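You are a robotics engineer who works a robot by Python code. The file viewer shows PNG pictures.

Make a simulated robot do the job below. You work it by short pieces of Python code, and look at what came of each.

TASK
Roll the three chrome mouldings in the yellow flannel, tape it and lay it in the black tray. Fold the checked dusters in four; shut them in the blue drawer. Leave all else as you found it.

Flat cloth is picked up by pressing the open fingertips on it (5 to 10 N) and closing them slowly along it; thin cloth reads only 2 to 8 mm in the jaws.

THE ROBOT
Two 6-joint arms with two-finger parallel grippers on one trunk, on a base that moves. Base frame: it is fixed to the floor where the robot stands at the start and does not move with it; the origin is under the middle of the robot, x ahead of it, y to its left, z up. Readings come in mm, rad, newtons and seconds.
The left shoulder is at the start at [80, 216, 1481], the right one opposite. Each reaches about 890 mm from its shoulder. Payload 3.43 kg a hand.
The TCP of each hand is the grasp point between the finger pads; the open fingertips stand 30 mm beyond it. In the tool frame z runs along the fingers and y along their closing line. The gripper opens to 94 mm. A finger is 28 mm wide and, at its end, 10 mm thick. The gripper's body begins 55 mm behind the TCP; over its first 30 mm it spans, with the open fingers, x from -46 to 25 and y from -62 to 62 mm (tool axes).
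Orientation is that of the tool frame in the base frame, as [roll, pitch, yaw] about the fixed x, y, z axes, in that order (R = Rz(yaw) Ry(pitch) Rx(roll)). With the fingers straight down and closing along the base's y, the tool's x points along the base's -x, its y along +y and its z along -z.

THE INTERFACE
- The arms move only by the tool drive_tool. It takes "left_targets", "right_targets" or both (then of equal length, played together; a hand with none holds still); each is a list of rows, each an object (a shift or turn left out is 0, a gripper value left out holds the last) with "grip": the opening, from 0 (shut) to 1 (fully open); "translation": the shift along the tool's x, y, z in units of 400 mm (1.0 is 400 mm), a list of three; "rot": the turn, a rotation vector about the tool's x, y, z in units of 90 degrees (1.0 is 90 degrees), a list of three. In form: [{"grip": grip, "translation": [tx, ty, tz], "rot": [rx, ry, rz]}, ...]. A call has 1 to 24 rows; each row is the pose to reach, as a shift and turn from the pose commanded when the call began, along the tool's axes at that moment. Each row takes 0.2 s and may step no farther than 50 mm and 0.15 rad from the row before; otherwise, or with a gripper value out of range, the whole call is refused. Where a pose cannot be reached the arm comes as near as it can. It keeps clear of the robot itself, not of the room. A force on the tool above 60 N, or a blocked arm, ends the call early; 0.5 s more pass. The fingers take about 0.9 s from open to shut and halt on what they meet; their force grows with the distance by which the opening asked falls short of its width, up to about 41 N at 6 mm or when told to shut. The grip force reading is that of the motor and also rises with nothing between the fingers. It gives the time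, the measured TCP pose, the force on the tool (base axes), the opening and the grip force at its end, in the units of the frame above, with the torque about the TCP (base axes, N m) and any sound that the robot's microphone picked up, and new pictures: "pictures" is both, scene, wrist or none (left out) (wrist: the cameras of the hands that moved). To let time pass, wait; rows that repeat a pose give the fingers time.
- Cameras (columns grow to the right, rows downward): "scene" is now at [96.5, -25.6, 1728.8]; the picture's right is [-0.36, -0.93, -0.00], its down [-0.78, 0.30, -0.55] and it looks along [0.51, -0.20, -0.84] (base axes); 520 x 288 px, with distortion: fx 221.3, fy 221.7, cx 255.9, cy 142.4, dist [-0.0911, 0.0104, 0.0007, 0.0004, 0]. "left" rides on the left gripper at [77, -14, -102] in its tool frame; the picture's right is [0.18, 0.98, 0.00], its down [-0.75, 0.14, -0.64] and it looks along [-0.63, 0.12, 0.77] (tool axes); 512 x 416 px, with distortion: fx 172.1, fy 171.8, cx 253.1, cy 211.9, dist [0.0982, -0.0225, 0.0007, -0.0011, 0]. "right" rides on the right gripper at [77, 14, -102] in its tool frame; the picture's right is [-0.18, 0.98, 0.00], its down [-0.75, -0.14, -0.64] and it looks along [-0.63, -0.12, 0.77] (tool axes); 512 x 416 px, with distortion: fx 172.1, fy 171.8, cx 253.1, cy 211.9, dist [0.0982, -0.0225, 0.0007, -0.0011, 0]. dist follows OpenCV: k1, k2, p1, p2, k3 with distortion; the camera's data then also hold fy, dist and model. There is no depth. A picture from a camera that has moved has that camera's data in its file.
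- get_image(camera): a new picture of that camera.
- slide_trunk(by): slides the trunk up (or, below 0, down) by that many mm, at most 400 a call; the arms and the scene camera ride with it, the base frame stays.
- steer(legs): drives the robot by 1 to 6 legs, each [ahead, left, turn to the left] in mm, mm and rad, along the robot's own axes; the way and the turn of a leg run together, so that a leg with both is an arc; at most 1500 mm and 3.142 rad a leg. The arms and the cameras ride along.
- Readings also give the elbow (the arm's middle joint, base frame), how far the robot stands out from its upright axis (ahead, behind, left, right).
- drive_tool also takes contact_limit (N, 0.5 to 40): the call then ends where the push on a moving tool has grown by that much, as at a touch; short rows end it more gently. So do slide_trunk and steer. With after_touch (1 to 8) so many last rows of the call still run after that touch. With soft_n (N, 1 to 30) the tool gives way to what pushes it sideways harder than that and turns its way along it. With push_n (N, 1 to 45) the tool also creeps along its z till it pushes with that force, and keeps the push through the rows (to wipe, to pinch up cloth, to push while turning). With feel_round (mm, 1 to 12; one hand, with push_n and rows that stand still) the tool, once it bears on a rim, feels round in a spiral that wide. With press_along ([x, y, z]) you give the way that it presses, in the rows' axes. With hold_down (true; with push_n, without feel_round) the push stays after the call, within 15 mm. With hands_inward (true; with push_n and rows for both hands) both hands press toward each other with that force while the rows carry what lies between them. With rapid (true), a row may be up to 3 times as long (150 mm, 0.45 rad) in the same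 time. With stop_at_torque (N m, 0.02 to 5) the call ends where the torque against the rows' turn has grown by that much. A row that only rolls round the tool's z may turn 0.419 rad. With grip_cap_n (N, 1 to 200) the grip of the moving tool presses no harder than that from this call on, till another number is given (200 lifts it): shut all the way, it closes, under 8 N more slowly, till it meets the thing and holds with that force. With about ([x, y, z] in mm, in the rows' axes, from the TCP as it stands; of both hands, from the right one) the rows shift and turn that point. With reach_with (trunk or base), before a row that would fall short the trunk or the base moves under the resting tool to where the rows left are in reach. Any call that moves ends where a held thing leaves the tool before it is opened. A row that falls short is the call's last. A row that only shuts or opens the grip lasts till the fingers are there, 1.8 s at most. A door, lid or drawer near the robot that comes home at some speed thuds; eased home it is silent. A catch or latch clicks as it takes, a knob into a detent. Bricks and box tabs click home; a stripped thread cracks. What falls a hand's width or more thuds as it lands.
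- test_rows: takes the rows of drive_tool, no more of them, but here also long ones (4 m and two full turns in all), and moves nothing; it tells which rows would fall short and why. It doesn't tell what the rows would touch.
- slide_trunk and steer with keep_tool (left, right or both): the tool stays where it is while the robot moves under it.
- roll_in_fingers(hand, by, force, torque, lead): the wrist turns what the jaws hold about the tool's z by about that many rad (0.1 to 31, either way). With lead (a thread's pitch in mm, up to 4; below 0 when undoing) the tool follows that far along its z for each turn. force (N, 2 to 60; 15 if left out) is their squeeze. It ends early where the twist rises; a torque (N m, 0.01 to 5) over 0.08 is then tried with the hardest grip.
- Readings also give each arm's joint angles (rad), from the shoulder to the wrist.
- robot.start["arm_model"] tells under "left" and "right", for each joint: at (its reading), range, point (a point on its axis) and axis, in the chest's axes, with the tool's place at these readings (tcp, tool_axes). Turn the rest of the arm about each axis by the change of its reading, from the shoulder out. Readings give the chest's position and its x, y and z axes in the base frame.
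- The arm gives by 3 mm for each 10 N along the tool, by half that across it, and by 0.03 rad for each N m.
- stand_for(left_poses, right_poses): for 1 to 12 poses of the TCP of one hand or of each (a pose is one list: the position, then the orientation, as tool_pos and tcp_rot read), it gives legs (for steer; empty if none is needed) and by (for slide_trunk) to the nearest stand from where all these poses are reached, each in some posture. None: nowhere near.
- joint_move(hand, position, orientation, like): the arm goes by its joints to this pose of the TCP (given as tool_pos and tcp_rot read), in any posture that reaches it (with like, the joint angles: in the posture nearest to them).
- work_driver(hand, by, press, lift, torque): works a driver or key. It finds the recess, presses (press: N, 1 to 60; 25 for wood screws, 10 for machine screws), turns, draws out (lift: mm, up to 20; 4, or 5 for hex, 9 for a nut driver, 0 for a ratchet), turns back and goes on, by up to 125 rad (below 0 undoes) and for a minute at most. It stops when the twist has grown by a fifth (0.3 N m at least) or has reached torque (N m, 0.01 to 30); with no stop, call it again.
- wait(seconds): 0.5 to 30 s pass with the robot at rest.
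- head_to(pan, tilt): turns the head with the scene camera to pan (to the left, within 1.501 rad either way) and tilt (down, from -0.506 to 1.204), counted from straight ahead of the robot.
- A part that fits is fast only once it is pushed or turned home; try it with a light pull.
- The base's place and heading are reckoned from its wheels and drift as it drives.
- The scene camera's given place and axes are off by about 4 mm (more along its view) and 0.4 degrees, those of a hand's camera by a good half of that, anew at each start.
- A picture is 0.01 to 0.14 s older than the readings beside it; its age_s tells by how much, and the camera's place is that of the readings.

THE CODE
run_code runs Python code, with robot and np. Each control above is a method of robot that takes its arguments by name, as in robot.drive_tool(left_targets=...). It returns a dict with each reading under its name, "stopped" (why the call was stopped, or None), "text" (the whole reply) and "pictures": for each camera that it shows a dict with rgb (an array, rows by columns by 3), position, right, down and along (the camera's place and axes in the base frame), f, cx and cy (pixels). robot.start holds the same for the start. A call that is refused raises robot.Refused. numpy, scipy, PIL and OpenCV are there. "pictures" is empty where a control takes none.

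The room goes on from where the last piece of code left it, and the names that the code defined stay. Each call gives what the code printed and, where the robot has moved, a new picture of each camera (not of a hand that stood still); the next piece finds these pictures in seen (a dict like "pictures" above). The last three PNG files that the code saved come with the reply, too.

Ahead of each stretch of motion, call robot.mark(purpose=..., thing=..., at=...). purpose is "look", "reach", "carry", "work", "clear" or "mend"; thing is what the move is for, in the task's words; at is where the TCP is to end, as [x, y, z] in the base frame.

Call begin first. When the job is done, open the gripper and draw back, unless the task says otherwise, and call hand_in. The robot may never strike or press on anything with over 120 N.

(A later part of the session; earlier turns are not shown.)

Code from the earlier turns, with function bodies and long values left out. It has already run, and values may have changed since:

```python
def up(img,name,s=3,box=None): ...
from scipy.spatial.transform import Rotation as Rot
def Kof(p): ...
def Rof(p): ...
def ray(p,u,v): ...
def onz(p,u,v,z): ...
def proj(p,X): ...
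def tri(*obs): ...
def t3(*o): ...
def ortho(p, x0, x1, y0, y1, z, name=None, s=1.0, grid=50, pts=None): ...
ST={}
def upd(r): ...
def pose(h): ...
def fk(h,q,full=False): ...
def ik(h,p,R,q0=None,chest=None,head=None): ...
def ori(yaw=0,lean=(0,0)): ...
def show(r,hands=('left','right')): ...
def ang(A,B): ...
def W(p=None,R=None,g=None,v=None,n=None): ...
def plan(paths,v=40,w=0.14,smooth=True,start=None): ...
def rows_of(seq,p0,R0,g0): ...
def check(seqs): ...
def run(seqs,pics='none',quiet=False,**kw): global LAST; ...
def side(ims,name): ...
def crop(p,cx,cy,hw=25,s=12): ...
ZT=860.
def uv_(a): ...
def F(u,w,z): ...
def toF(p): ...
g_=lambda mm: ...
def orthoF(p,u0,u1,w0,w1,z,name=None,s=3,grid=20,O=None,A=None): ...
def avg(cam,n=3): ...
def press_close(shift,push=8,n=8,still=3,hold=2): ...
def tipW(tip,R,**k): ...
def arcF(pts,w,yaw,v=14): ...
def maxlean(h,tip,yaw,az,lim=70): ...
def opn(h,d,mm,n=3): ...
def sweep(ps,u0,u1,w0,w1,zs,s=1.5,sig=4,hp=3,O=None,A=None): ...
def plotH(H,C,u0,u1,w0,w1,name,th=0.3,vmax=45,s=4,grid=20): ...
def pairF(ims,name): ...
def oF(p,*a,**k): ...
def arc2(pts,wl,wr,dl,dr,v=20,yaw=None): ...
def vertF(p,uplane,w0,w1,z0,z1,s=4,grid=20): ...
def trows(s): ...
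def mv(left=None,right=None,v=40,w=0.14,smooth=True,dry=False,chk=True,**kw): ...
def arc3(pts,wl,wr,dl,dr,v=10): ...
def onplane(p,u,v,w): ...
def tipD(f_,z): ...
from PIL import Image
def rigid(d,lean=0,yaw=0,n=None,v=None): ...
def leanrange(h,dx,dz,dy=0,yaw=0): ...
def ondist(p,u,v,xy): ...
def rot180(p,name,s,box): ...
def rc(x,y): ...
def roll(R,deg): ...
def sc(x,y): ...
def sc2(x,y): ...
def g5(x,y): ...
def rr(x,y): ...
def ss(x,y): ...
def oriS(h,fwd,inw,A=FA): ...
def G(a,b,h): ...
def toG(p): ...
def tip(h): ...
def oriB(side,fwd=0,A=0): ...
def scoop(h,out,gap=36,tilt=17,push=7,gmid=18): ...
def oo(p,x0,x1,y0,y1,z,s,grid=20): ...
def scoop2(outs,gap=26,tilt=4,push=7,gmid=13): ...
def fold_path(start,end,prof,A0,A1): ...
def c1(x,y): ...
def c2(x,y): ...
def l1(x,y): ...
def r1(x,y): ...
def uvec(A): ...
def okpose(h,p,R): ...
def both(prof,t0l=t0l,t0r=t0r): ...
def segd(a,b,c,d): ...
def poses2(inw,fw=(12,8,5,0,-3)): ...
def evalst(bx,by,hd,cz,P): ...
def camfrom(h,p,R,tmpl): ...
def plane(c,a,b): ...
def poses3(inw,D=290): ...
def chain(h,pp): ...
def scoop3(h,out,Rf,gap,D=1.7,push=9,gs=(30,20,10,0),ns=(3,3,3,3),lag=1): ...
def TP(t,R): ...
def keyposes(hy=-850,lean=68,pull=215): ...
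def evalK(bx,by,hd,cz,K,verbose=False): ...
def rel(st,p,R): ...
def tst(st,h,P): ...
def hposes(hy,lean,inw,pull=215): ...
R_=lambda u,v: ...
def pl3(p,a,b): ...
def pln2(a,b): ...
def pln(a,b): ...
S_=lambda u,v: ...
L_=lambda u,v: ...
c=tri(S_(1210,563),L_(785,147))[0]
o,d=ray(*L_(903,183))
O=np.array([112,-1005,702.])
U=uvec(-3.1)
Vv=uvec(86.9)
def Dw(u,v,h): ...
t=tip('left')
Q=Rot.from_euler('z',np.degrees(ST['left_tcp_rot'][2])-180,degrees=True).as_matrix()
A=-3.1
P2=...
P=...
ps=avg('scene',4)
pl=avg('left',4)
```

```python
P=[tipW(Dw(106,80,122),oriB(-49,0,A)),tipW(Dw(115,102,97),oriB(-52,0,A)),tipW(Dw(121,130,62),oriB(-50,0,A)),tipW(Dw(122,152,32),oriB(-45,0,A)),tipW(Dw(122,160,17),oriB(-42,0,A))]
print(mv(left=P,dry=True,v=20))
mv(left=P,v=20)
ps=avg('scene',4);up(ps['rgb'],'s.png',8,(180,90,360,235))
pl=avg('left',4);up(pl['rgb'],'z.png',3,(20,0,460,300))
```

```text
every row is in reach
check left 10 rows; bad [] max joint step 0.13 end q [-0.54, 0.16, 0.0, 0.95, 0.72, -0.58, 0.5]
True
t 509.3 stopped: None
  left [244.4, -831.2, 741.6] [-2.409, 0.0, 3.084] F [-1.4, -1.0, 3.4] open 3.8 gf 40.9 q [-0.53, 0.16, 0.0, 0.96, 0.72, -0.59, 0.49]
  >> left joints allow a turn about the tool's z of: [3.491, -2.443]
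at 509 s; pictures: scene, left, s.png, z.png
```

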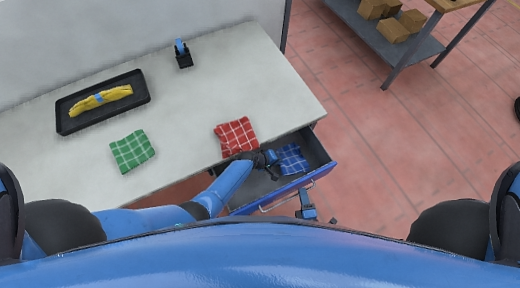

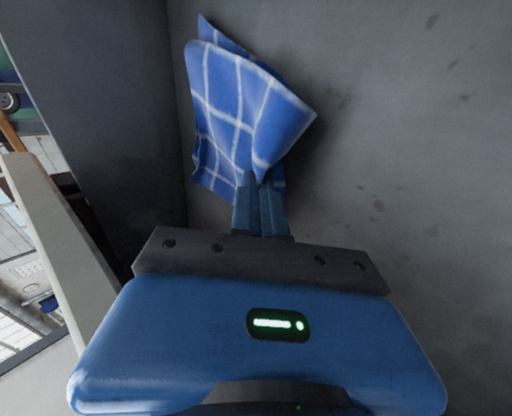

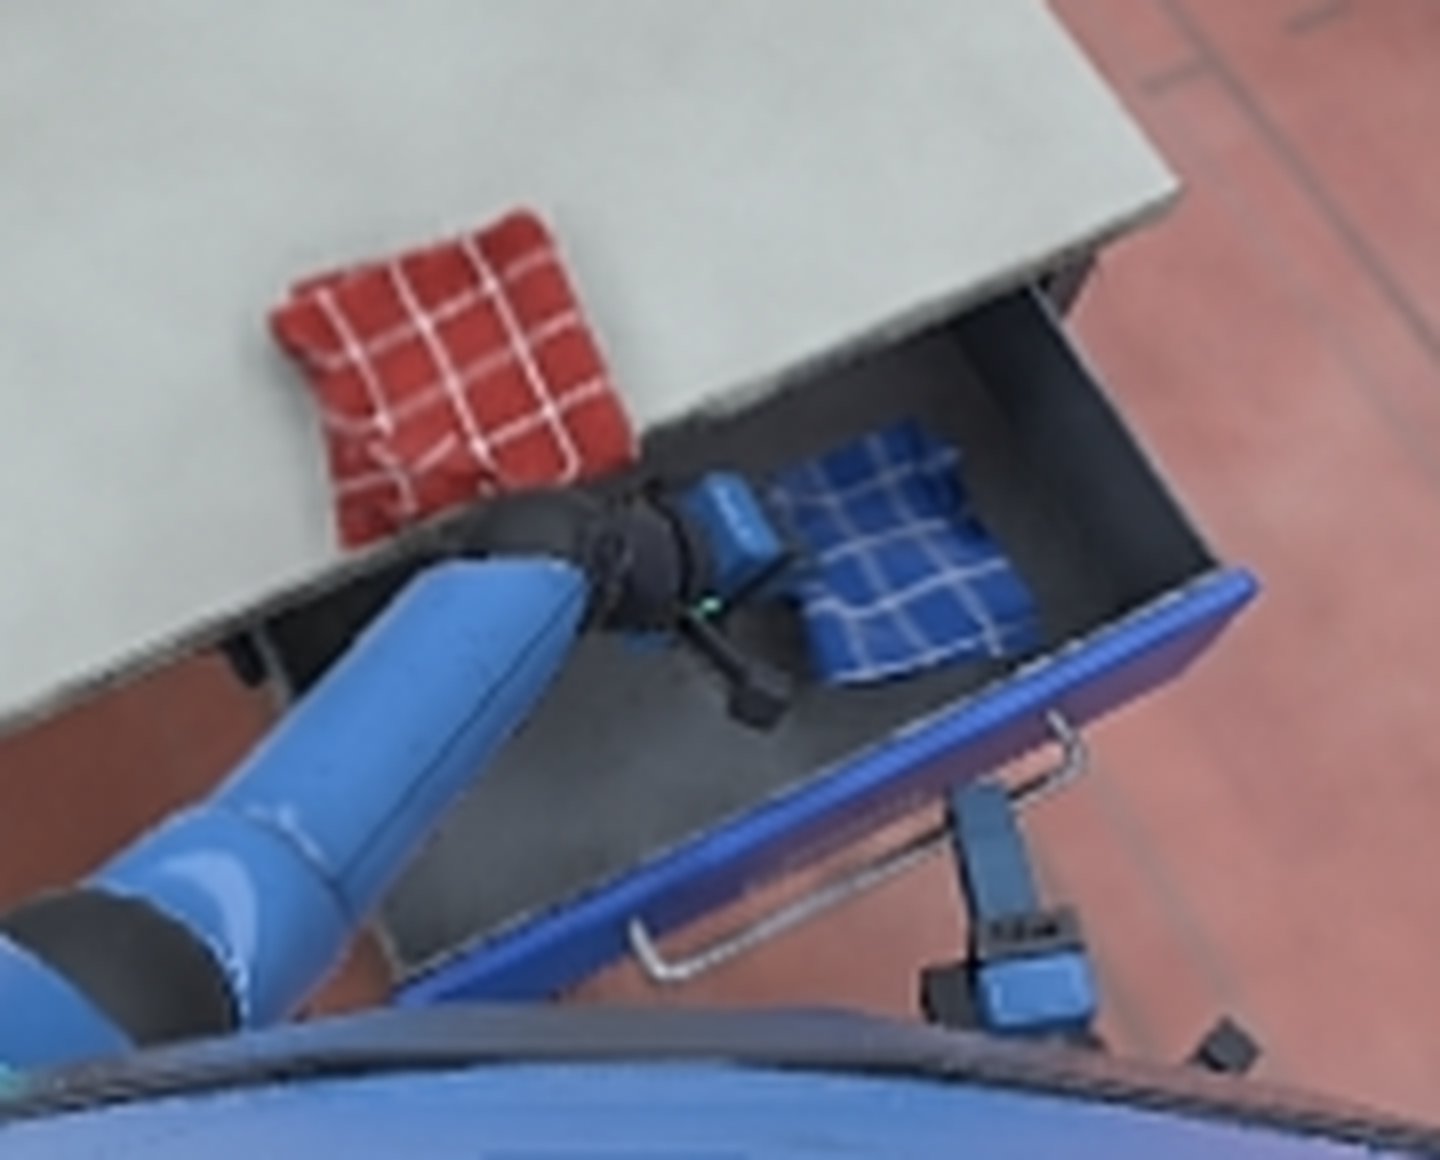

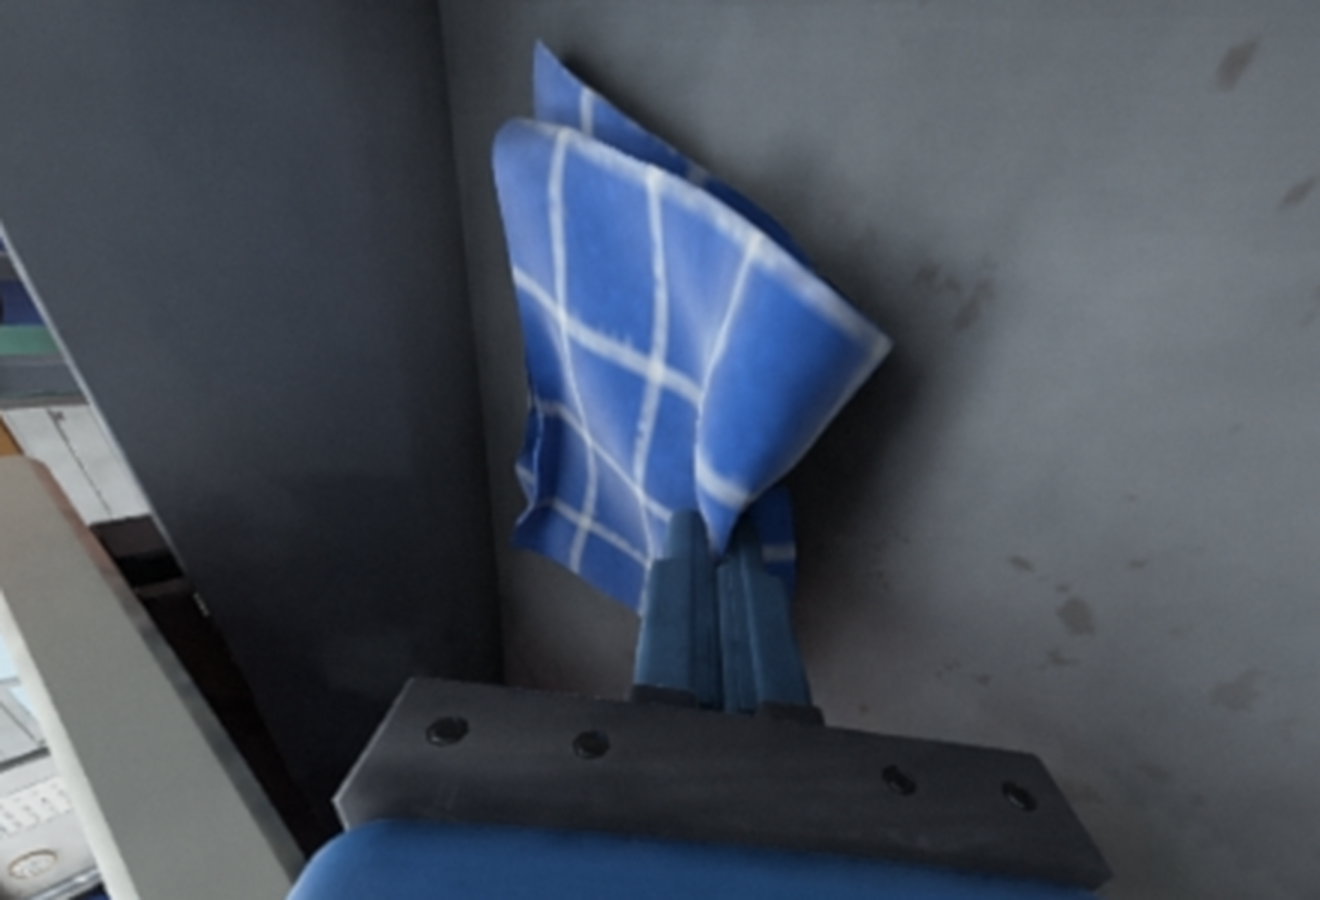

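```python
R=pose('left')[1];t=tip('left');yv=R[:,1]*np.sign(R[2,1])
P=[tipW(t+yv*11,R,g=g_(26),n=3),tipW(t+yv*11+Vv*26+[0,0,8],R,n=2),tipW(Dw(120,195,80),oriB(-30,0,A)),tipW(Dw(122,215,190),oriB(-14,0,A),g=g_(34))]
RRd=oriB(3.5,0,-8)
P2=[tipW([310,-775,ZT+58],oriB(-3,0,-6),g=g_(38)),tipW([366,-766,ZT+40],RRd)]
print(mv(left=P+P2,dry=True,v=36))
lay=[TP(Dw(98,390,190),oriB(25,0,A)),TP(Dw(105,380,122),oriB(35,0,A)),TP(Dw(120,330,60),oriB(42,0,A)),TP(Dw(122,300,17),oriB(40,0,A))]
print(chain('left',[(p+30*R_[:,2],R_) for p,R_ in lay]))
robot.mark(purpose='clear',thing='blue checked duster',at=P[-1]['p'].tolist())
mv(left=P,v=36,quiet=True)
ps=avg('scene',4);pl=avg('left',4);a=oo(pl,110,350,-1020,-780,710,4,20);Image.fromarray(a).save('blue_in.png')
robot.mark(purpose='reach',thing='red checked duster',at=P2[-1]['p'].tolist())
mv(left=P2,v=36)
ps=avg('scene',4);up(ps['rgb'],'s.png',8,(180,90,360,235))
pl=avg('left',4);a=oo(pl,270,480,-830,-600,866,4,20);print(tip('left'))
```

```text
every row is in reach
check left 15 rows; bad [] max joint step 0.22 end q [-0.43, 0.4, 0.0, 1.39, -0.05, -1.83, 0.79]
True
[(40.8, [-0.63, -0.04, 0.0, 1.83, -0.24, -2.01, 0.99]), (13.7, [-0.67, 0.17, 0.0, 1.34, -0.29, -2.01, 1.06]), (1.9, [-0.7, 0.69, 0.0, 0.22, -0.27, -1.59, 1.25]), (32.0, [-0.72, 0.67, 0.0, 0.22, -0.25, -1.43, 1.27])]
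t 513.8 stopped: None
  left [366.9, -768.2, 929.9] [3.075, 0.002, 2.995] F [0.7, 0.4, 1.1] open 37.8 gf 0.0 q [-0.43, 0.41, 0.0, 1.38, -0.05, -1.83, 0.78]
  >> left joints allow a turn about the tool's z of: [3.665, -2.094]
[ 367.25082128 -766.23385258  899.96655401]
at 514 s; pictures: scene, left, blue_in.png, s.png, _t.png
```

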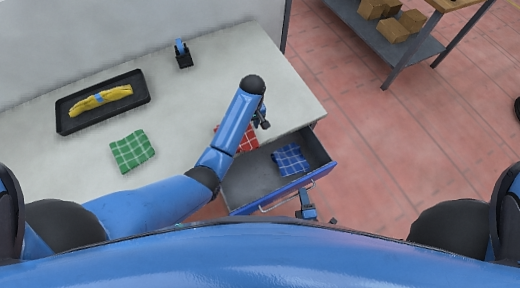

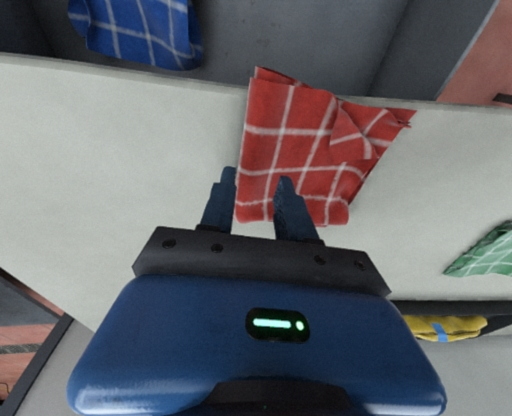

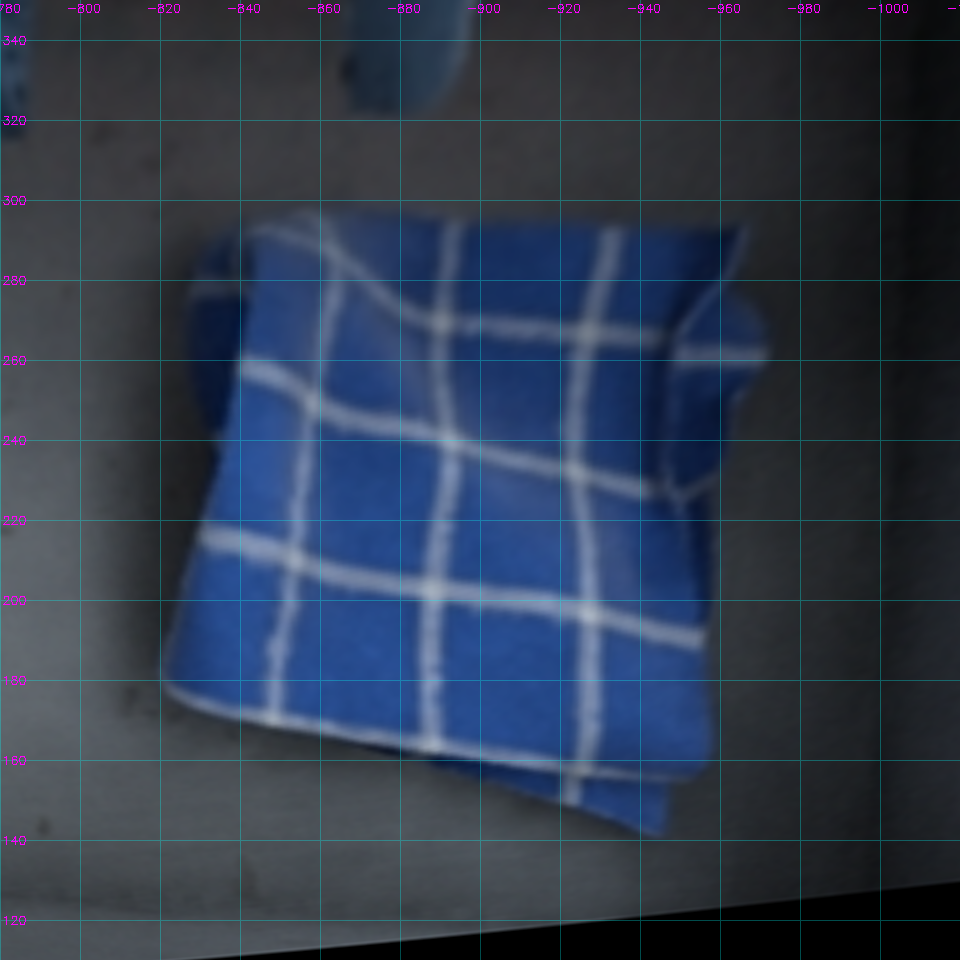

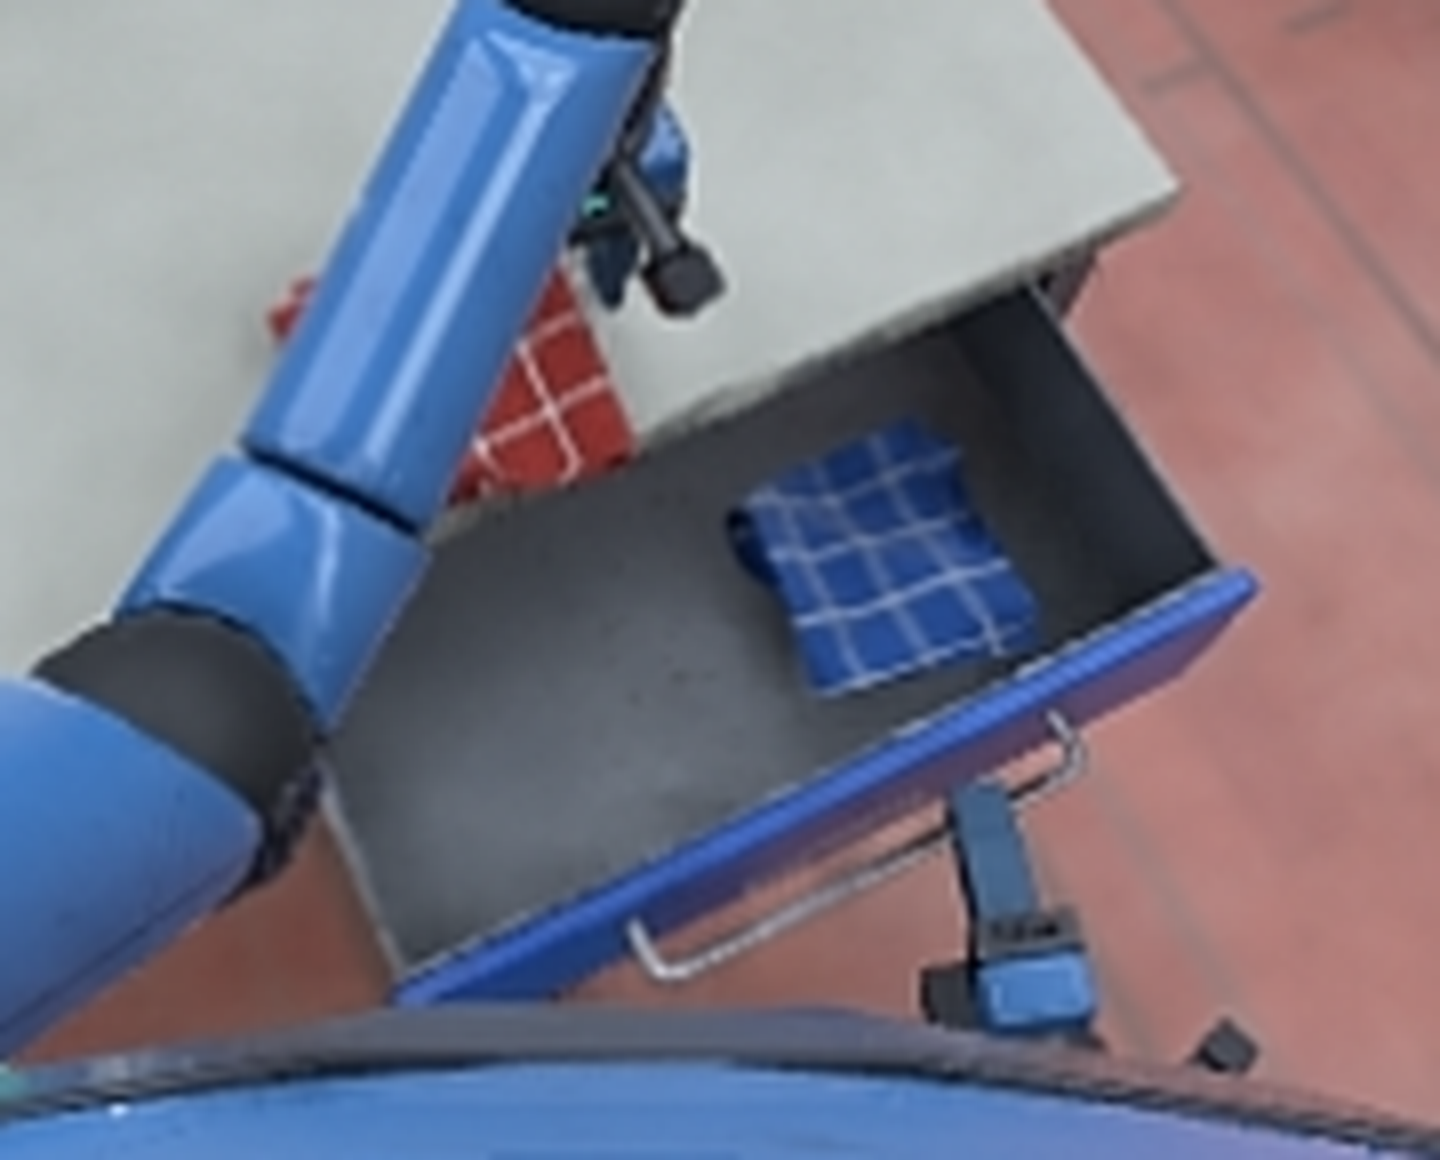

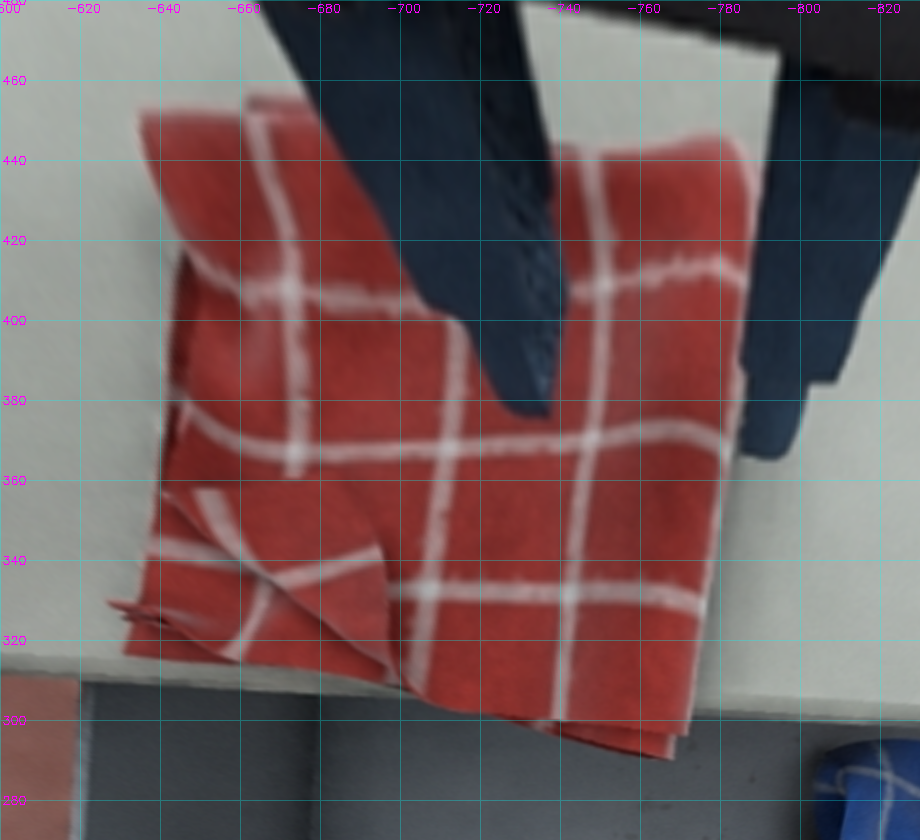

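```python
robot.mark(purpose='reach',thing='red checked duster',at=[371,-769,ZT+38])
mv(left=[tipW([371,-768,ZT+8],oriB(3.5,0,-7),n=3)],smooth=False)
scoop3('left',uvec(-97),lambda t:oriB(t,0,-7),38,D=2.7,push=7,gs=(26,14,0),ns=(3,3,3))
print(tip('left'))
pl=avg('left',5);up(pl['rgb'],'z.png',4,(160,20,480,270))
```

```text
t 514.8 stopped: None
  left [370.3, -769.8, 897.6] [3.079, -0.005, 3.023] F [0.5, 0.4, 1.1] open 37.8 gf 0.1 q [-0.42, 0.42, 0.0, 1.27, -0.04, -1.73, 0.81]
  >> left joints allow a turn about the tool's z of: [3.665, -2.094]
t 517.9 stopped: None
  left [371.7, -756.3, 892.0] [2.992, 0.003, 3.018] F [0.4, -1.3, 6.1] open 4.2 gf 40.5 q [-0.43, 0.42, 0.0, 1.24, -0.11, -1.76, 0.8]
  >> left joints allow a turn about the tool's z of: [3.665, -2.094]
[ 372.33950038 -751.87401528  862.33517742]
at 518 s; pictures: scene, left, z.png
```

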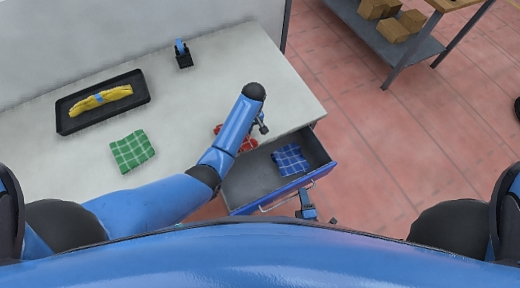

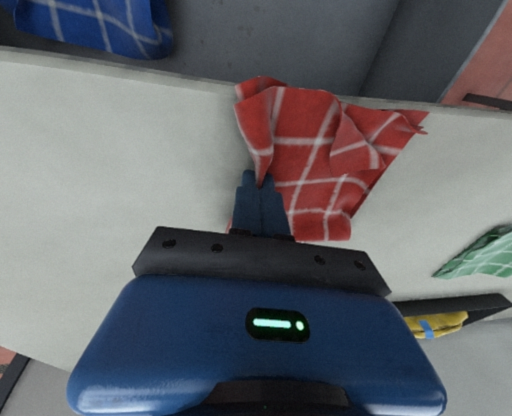

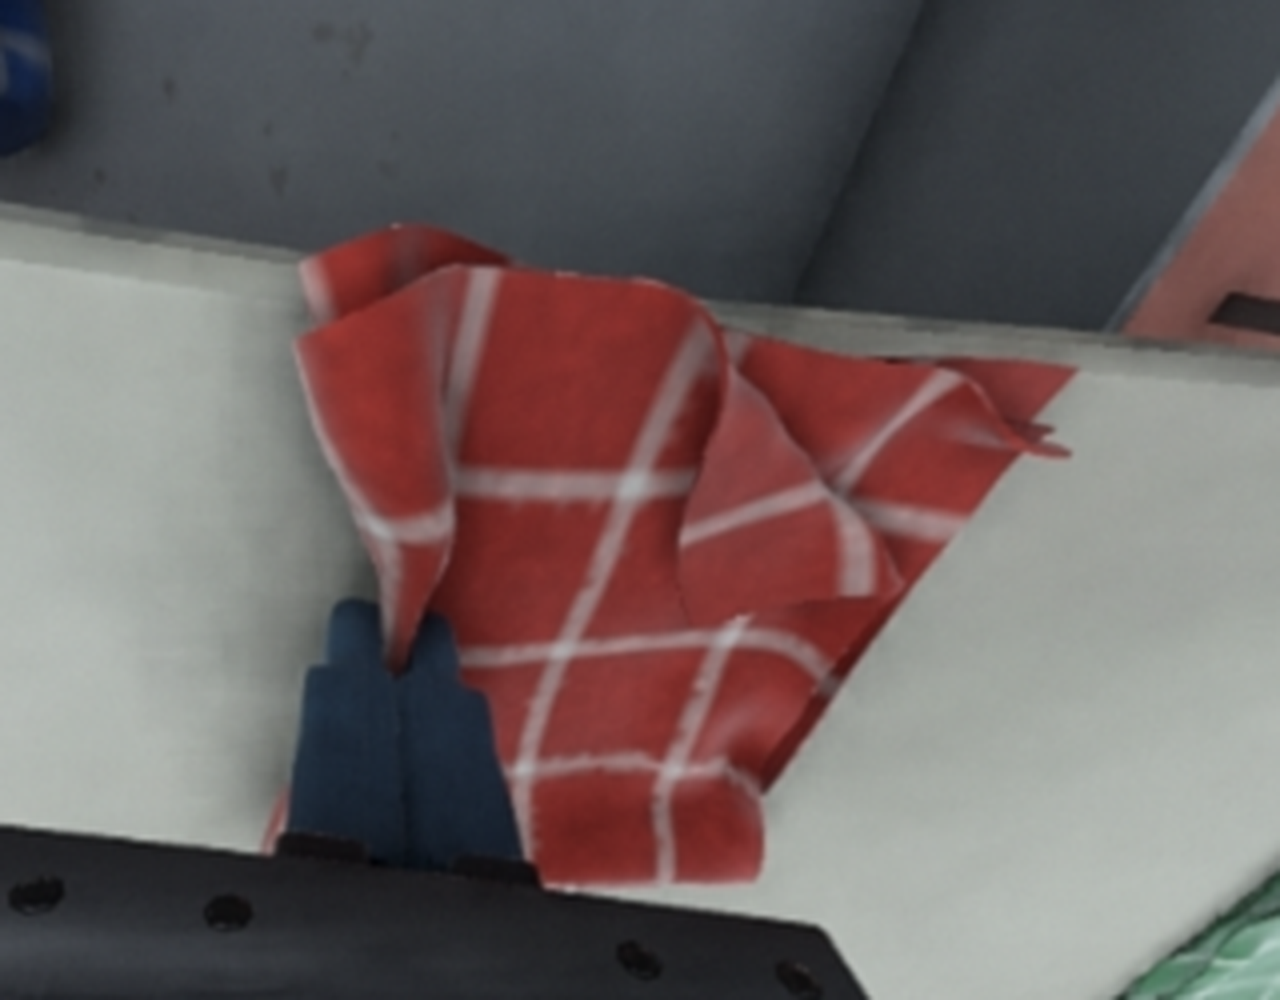

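```python
P=[tipW([372,-752,ZT+30],oriB(6,0,-7)),tipW([368,-738,ZT+85],oriB(-5,3,-6)),tipW([355,-712,ZT+138],oriB(-24,10,-5)),tipW(Dw(120,335,296),oriB(-40,14,A)),tipW(Dw(100,350,262),oriB(-38,10,A))]
print(mv(left=P,dry=True,v=28))
robot.mark(purpose='carry',thing='red checked duster',at=Dw(122,330,45).tolist())
mv(left=P,v=28)
ps=avg('scene',4);up(ps['rgb'],'s.png',8,(180,90,360,235))
pl=avg('left',5);up(pl['rgb'],'z.png',5,(180,30,440,260))
```

```text
every row is in reach
check left 14 rows; bad [] max joint step 0.14 end q [-0.27, -0.44, 0.0, 2.35, 0.39, -1.34, 0.69]
True
t 521.1 stopped: None
  left [227.4, -641.6, 985.0] [-2.482, 0.174, 3.086] F [-0.3, 0.4, 0.6] open 4.2 gf 40.3 q [-0.27, -0.45, 0.0, 2.35, 0.39, -1.34, 0.68]
  >> left joints allow a turn about the tool's z of: [3.665, -2.269]
at 522 s; pictures: scene, left, s.png, z.png
```

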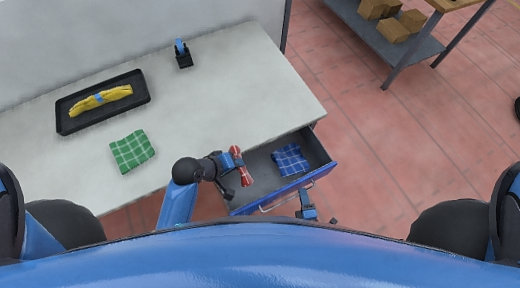

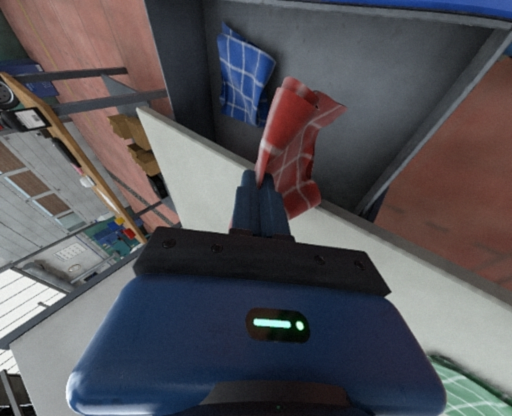

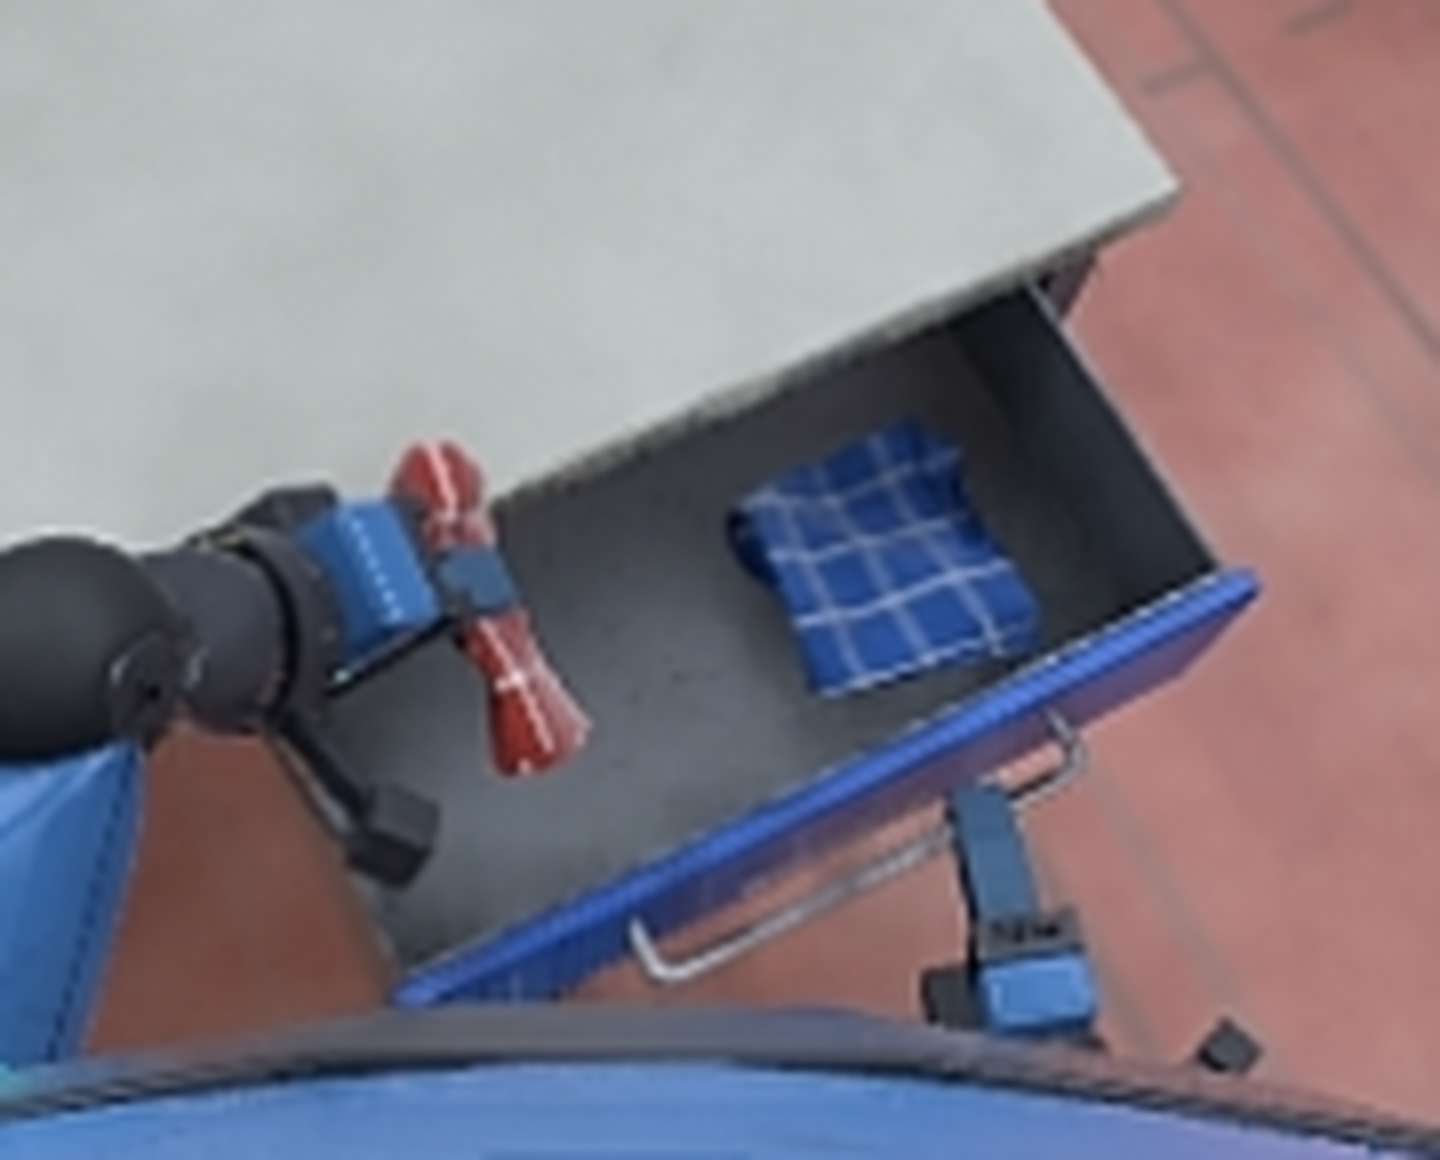

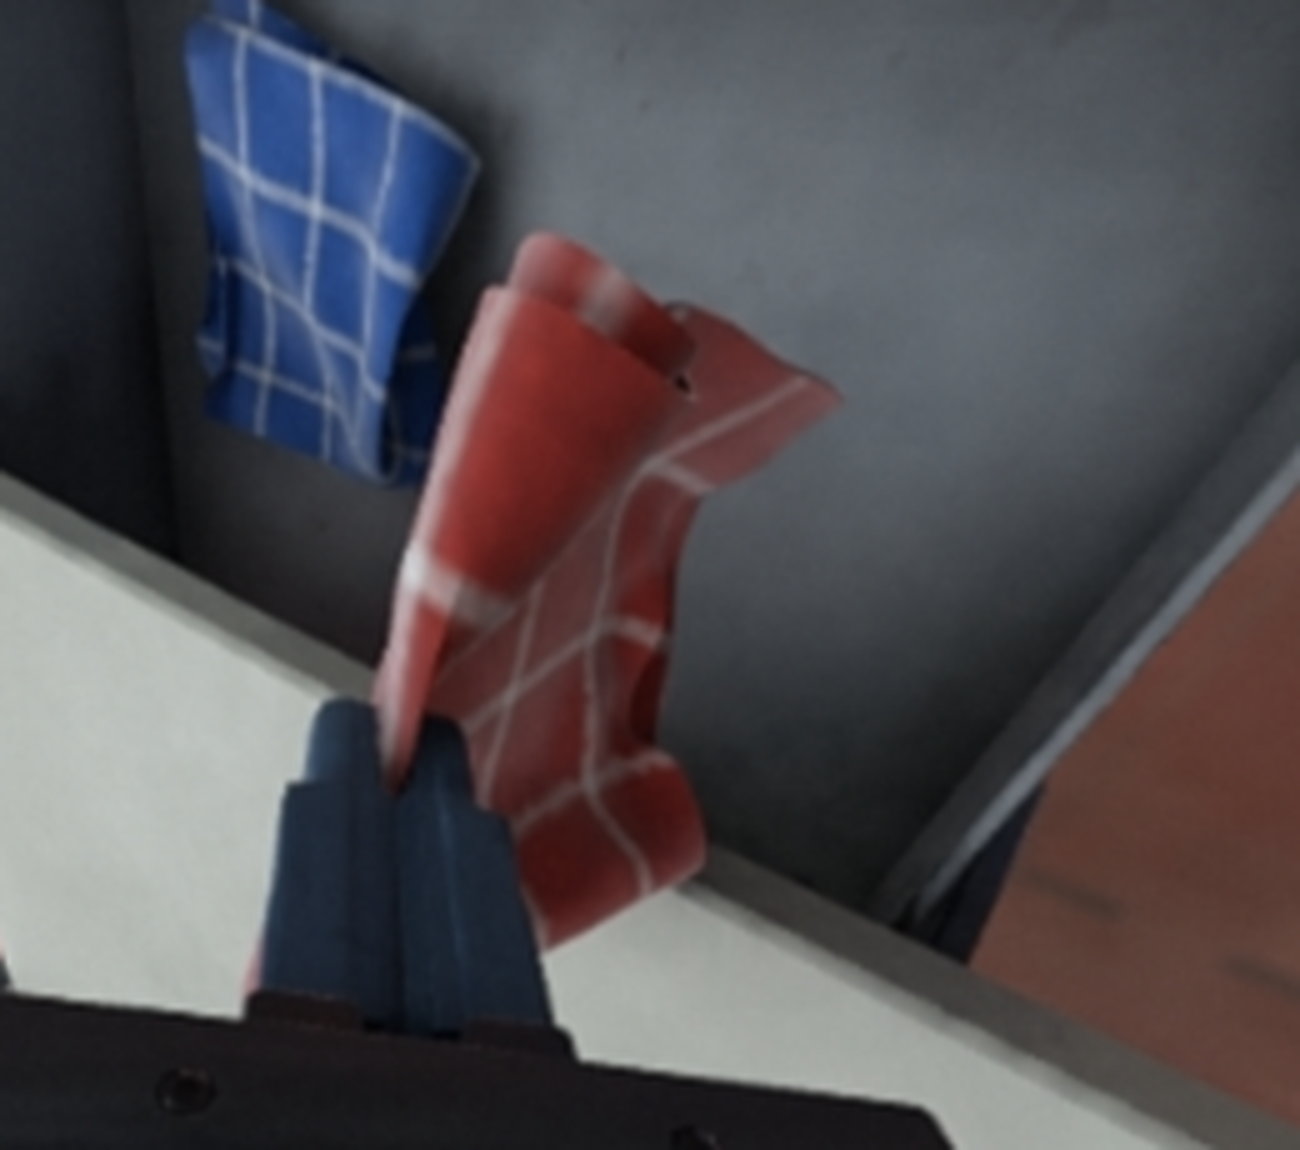

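```python
P=[tipW(Dw(92,378,208),oriB(-10,8,A)),tipW(Dw(94,396,165),oriB(10,6,A)),tipW(Dw(98,400,136),oriB(20,4,A))]
P2=[tipW(Dw(108,386,108),oriB(29,2,A)),tipW(Dw(116,360,72),oriB(36,0,A)),tipW(Dw(121,334,38),oriB(33,0,A)),tipW(Dw(122,318,16),oriB(25,0,A))]
print(mv(left=P+P2,dry=True,v=28))
mv(left=P,v=28)
ps=avg('scene',4);up(ps['rgb'],'s.png',8,(180,90,360,235))
pl=avg('left',5);up(pl['rgb'],'z.png',4,(160,10,500,260))
```

```text
every row is in reach
check left 16 rows; bad [] max joint step 0.24 end q [-0.66, 0.4, 0.0, 0.72, -0.19, -1.52, 1.16]
True
t 525.1 stopped: None
  left [228.9, -621.1, 866.5] [2.794, 0.068, 3.086] F [0.5, 0.6, -0.5] open 3.8 gf 41.4 q [-0.63, -0.05, 0.0, 1.74, -0.24, -1.97, 1.04]
  >> left joints allow a turn about the tool's z of: [4.014, -1.92]
at 526 s; pictures: scene, left, s.png, z.png
```

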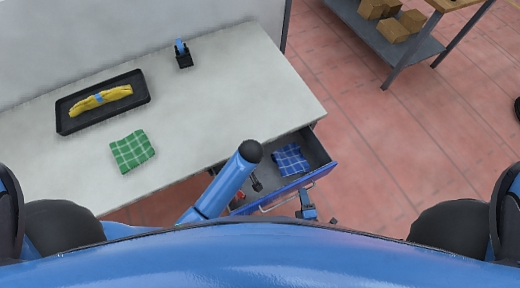

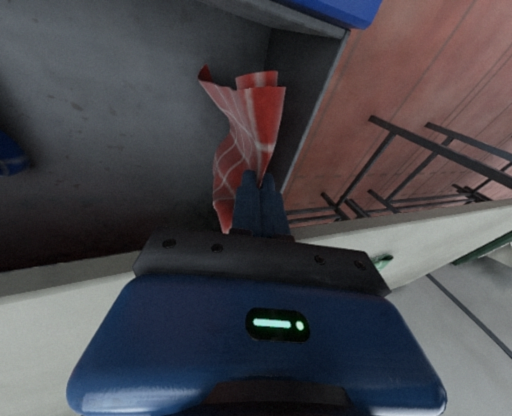

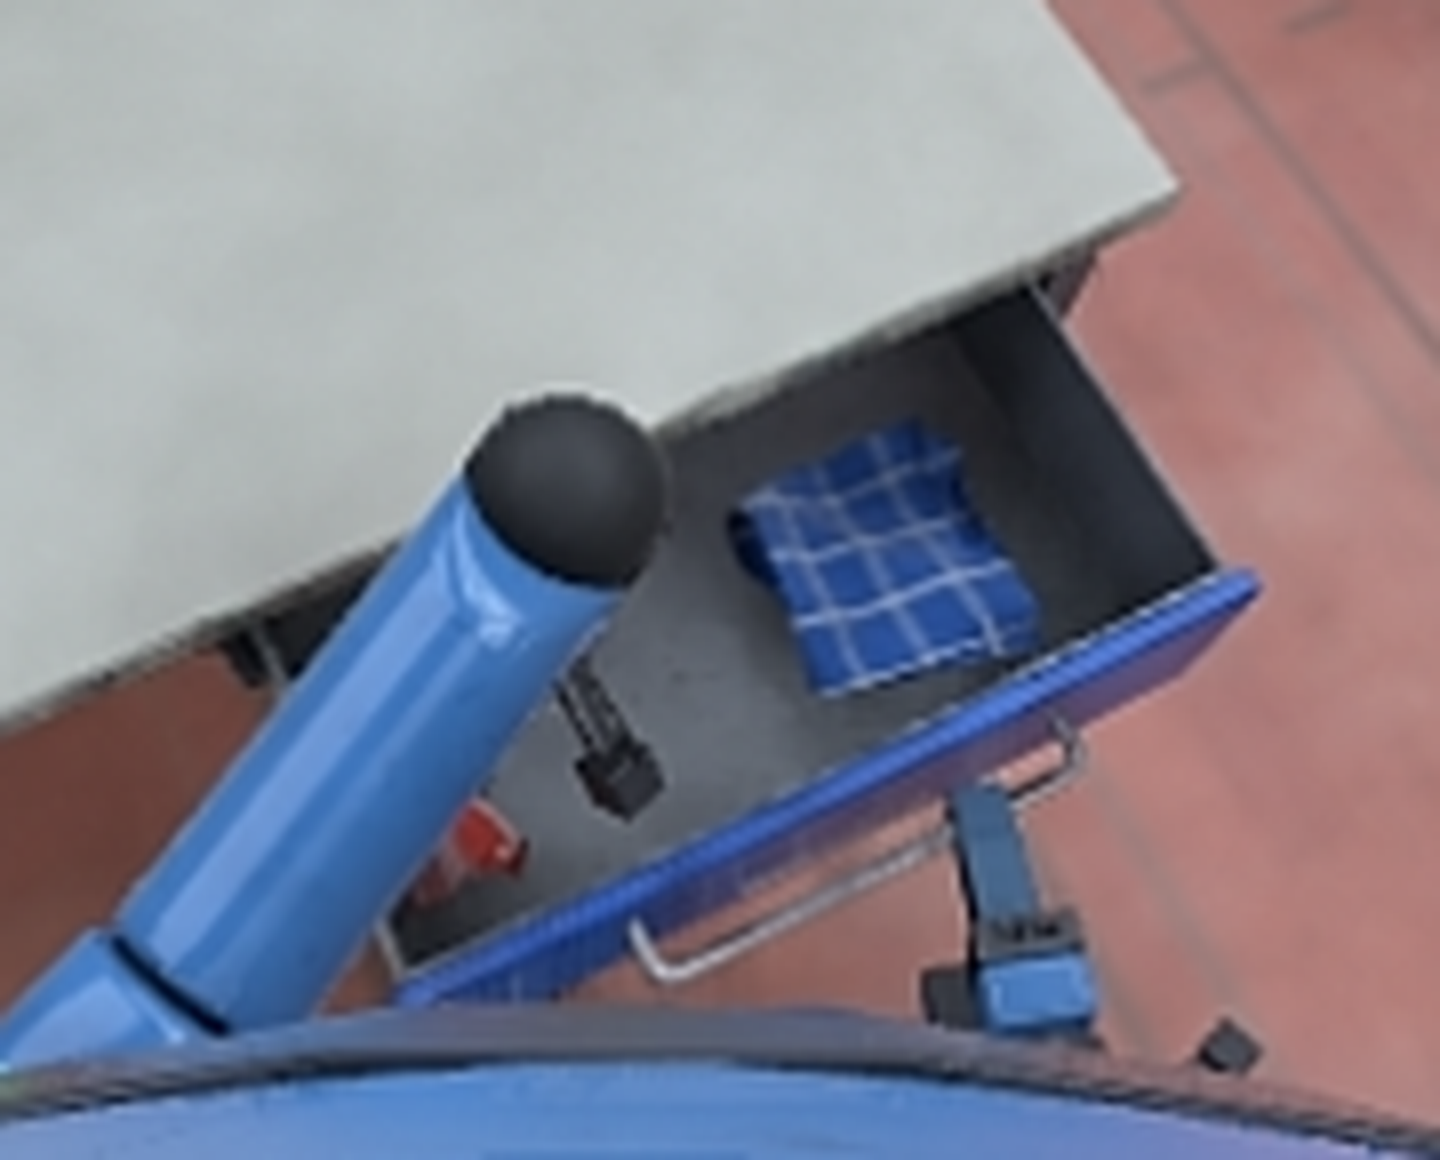

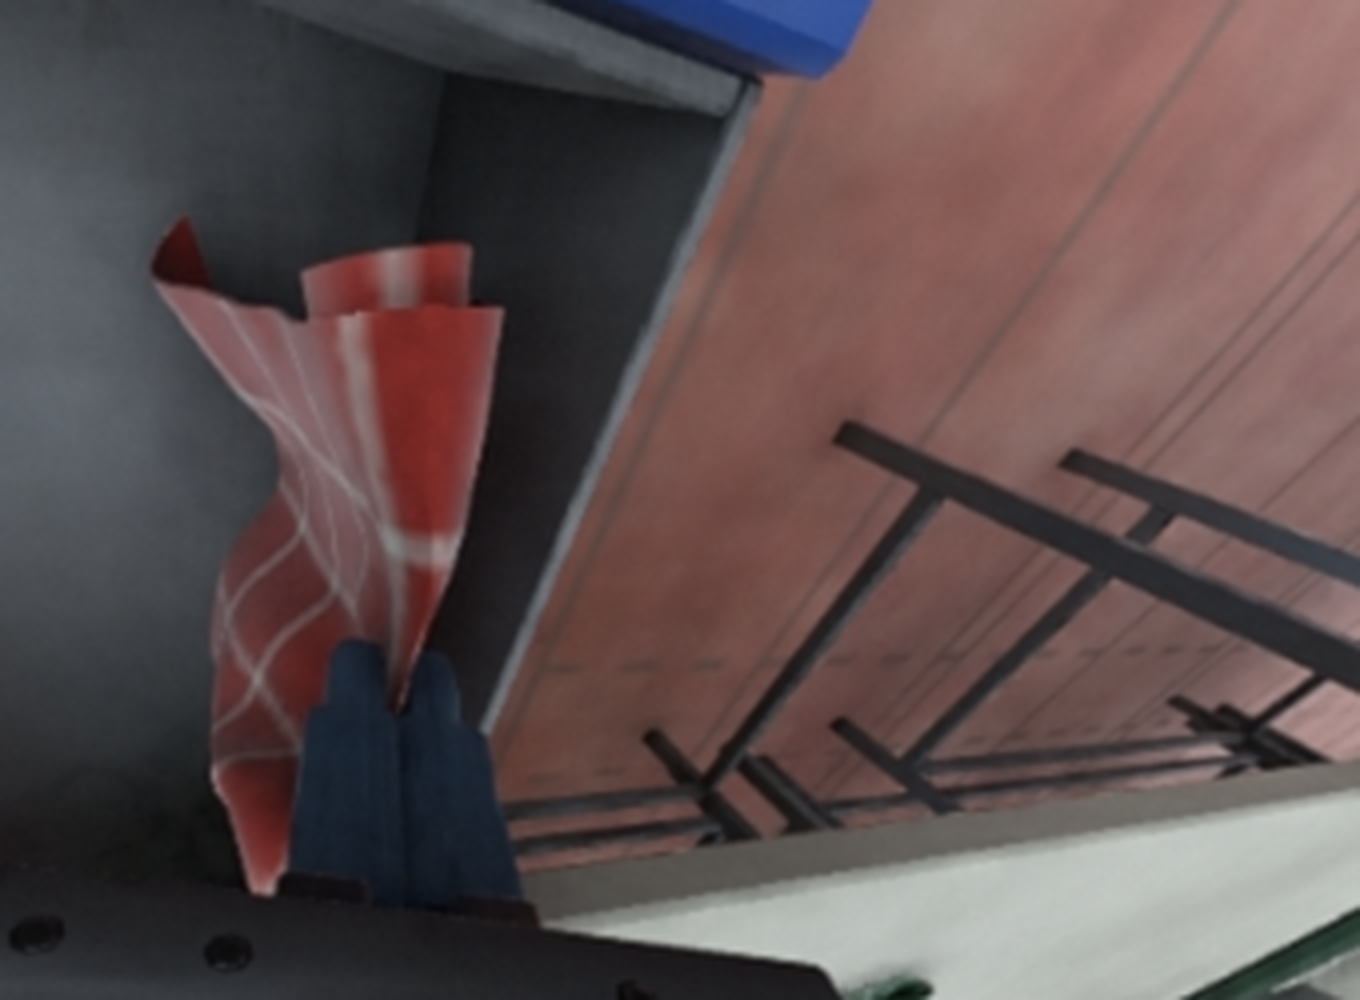

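```python
def toD(X): X=np.array(X)-O;return np.array([X@U,X@Vv,X[2]]).round(0)
t=tip('left');print('tip',toD(t))
for nm,(u,v) in dict(c1=(155,268),c2=(187,220),mid=(215,620),far=(262,890),cusp=(275,470)).items():
    print(nm,[(toD(onz(pl,160+u/4-.38,10+v/4-.38,702+h)).tolist(),int(np.linalg.norm(onz(pl,160+u/4-.38,10+v/4-.38,702+h)-t))) for h in (0,20,40)])
print('floor corner',toD(onz(pl,160+443/4-.38,10+72/4-.38,702)))
```

```text
tip [ 98. 400. 136.]
c1 [([53.0, 370.0, 0.0], 146), ([49.0, 368.0, 20.0], 130), ([46.0, 365.0, 40.0], 114)]
c2 [([41.0, 379.0, 0.0], 149), ([39.0, 375.0, 20.0], 132), ([37.0, 372.0, 40.0], 117)]
mid [([158.0, 390.0, 0.0], 149), ([146.0, 386.0, 20.0], 126), ([135.0, 382.0, 40.0], 104)]
far [([338.0, 426.0, 0.0], 276), ([311.0, 419.0, 20.0], 243), ([285.0, 412.0, 40.0], 210)]
cusp [([100.0, 408.0, 0.0], 136), ([93.0, 403.0, 20.0], 116), ([86.0, 397.0, 40.0], 97)]
floor corner [  2. 443.   0.]
at 526 s; pictures: none, as the robot has not moved
```

```python
P2=[tipW(Dw(103,416,121),oriB(21,4,A)),tipW(Dw(106,402,111),oriB(25,3,A)),tipW(Dw(111,362,104),oriB(33,1,A)),tipW(Dw(116,336,86),oriB(35,0,A)),tipW(Dw(120,314,58),oriB(32,0,A)),tipW(Dw(122,301,30),oriB(26,0,A)),tipW(Dw(122,298,16),oriB(22,0,A))]
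print(mv(left=P2,dry=True,v=20))
mv(left=P2,v=20)
ps=avg('scene',4);up(ps['rgb'],'s.png',8,(180,90,360,235))
pl=avg('left',5);up(pl['rgb'],'z.png',4,(160,10,500,260))
```

```text
every row is in reach
check left 13 rows; bad [] max joint step 0.15 end q [-0.67, 0.43, 0.0, 0.7, -0.16, -1.48, 1.17]
True
t 528.6 stopped: None
  left [250.0, -724.1, 744.6] [2.754, 0.004, 3.094] F [-0.8, 0.3, 0.0] open 3.8 gf 40.6 q [-0.66, 0.43, 0.0, 0.69, -0.17, -1.47, 1.18]
  >> left joints allow a turn about the tool's z of: [4.189, -1.745]
at 529 s; pictures: scene, left, s.png, z.png
```

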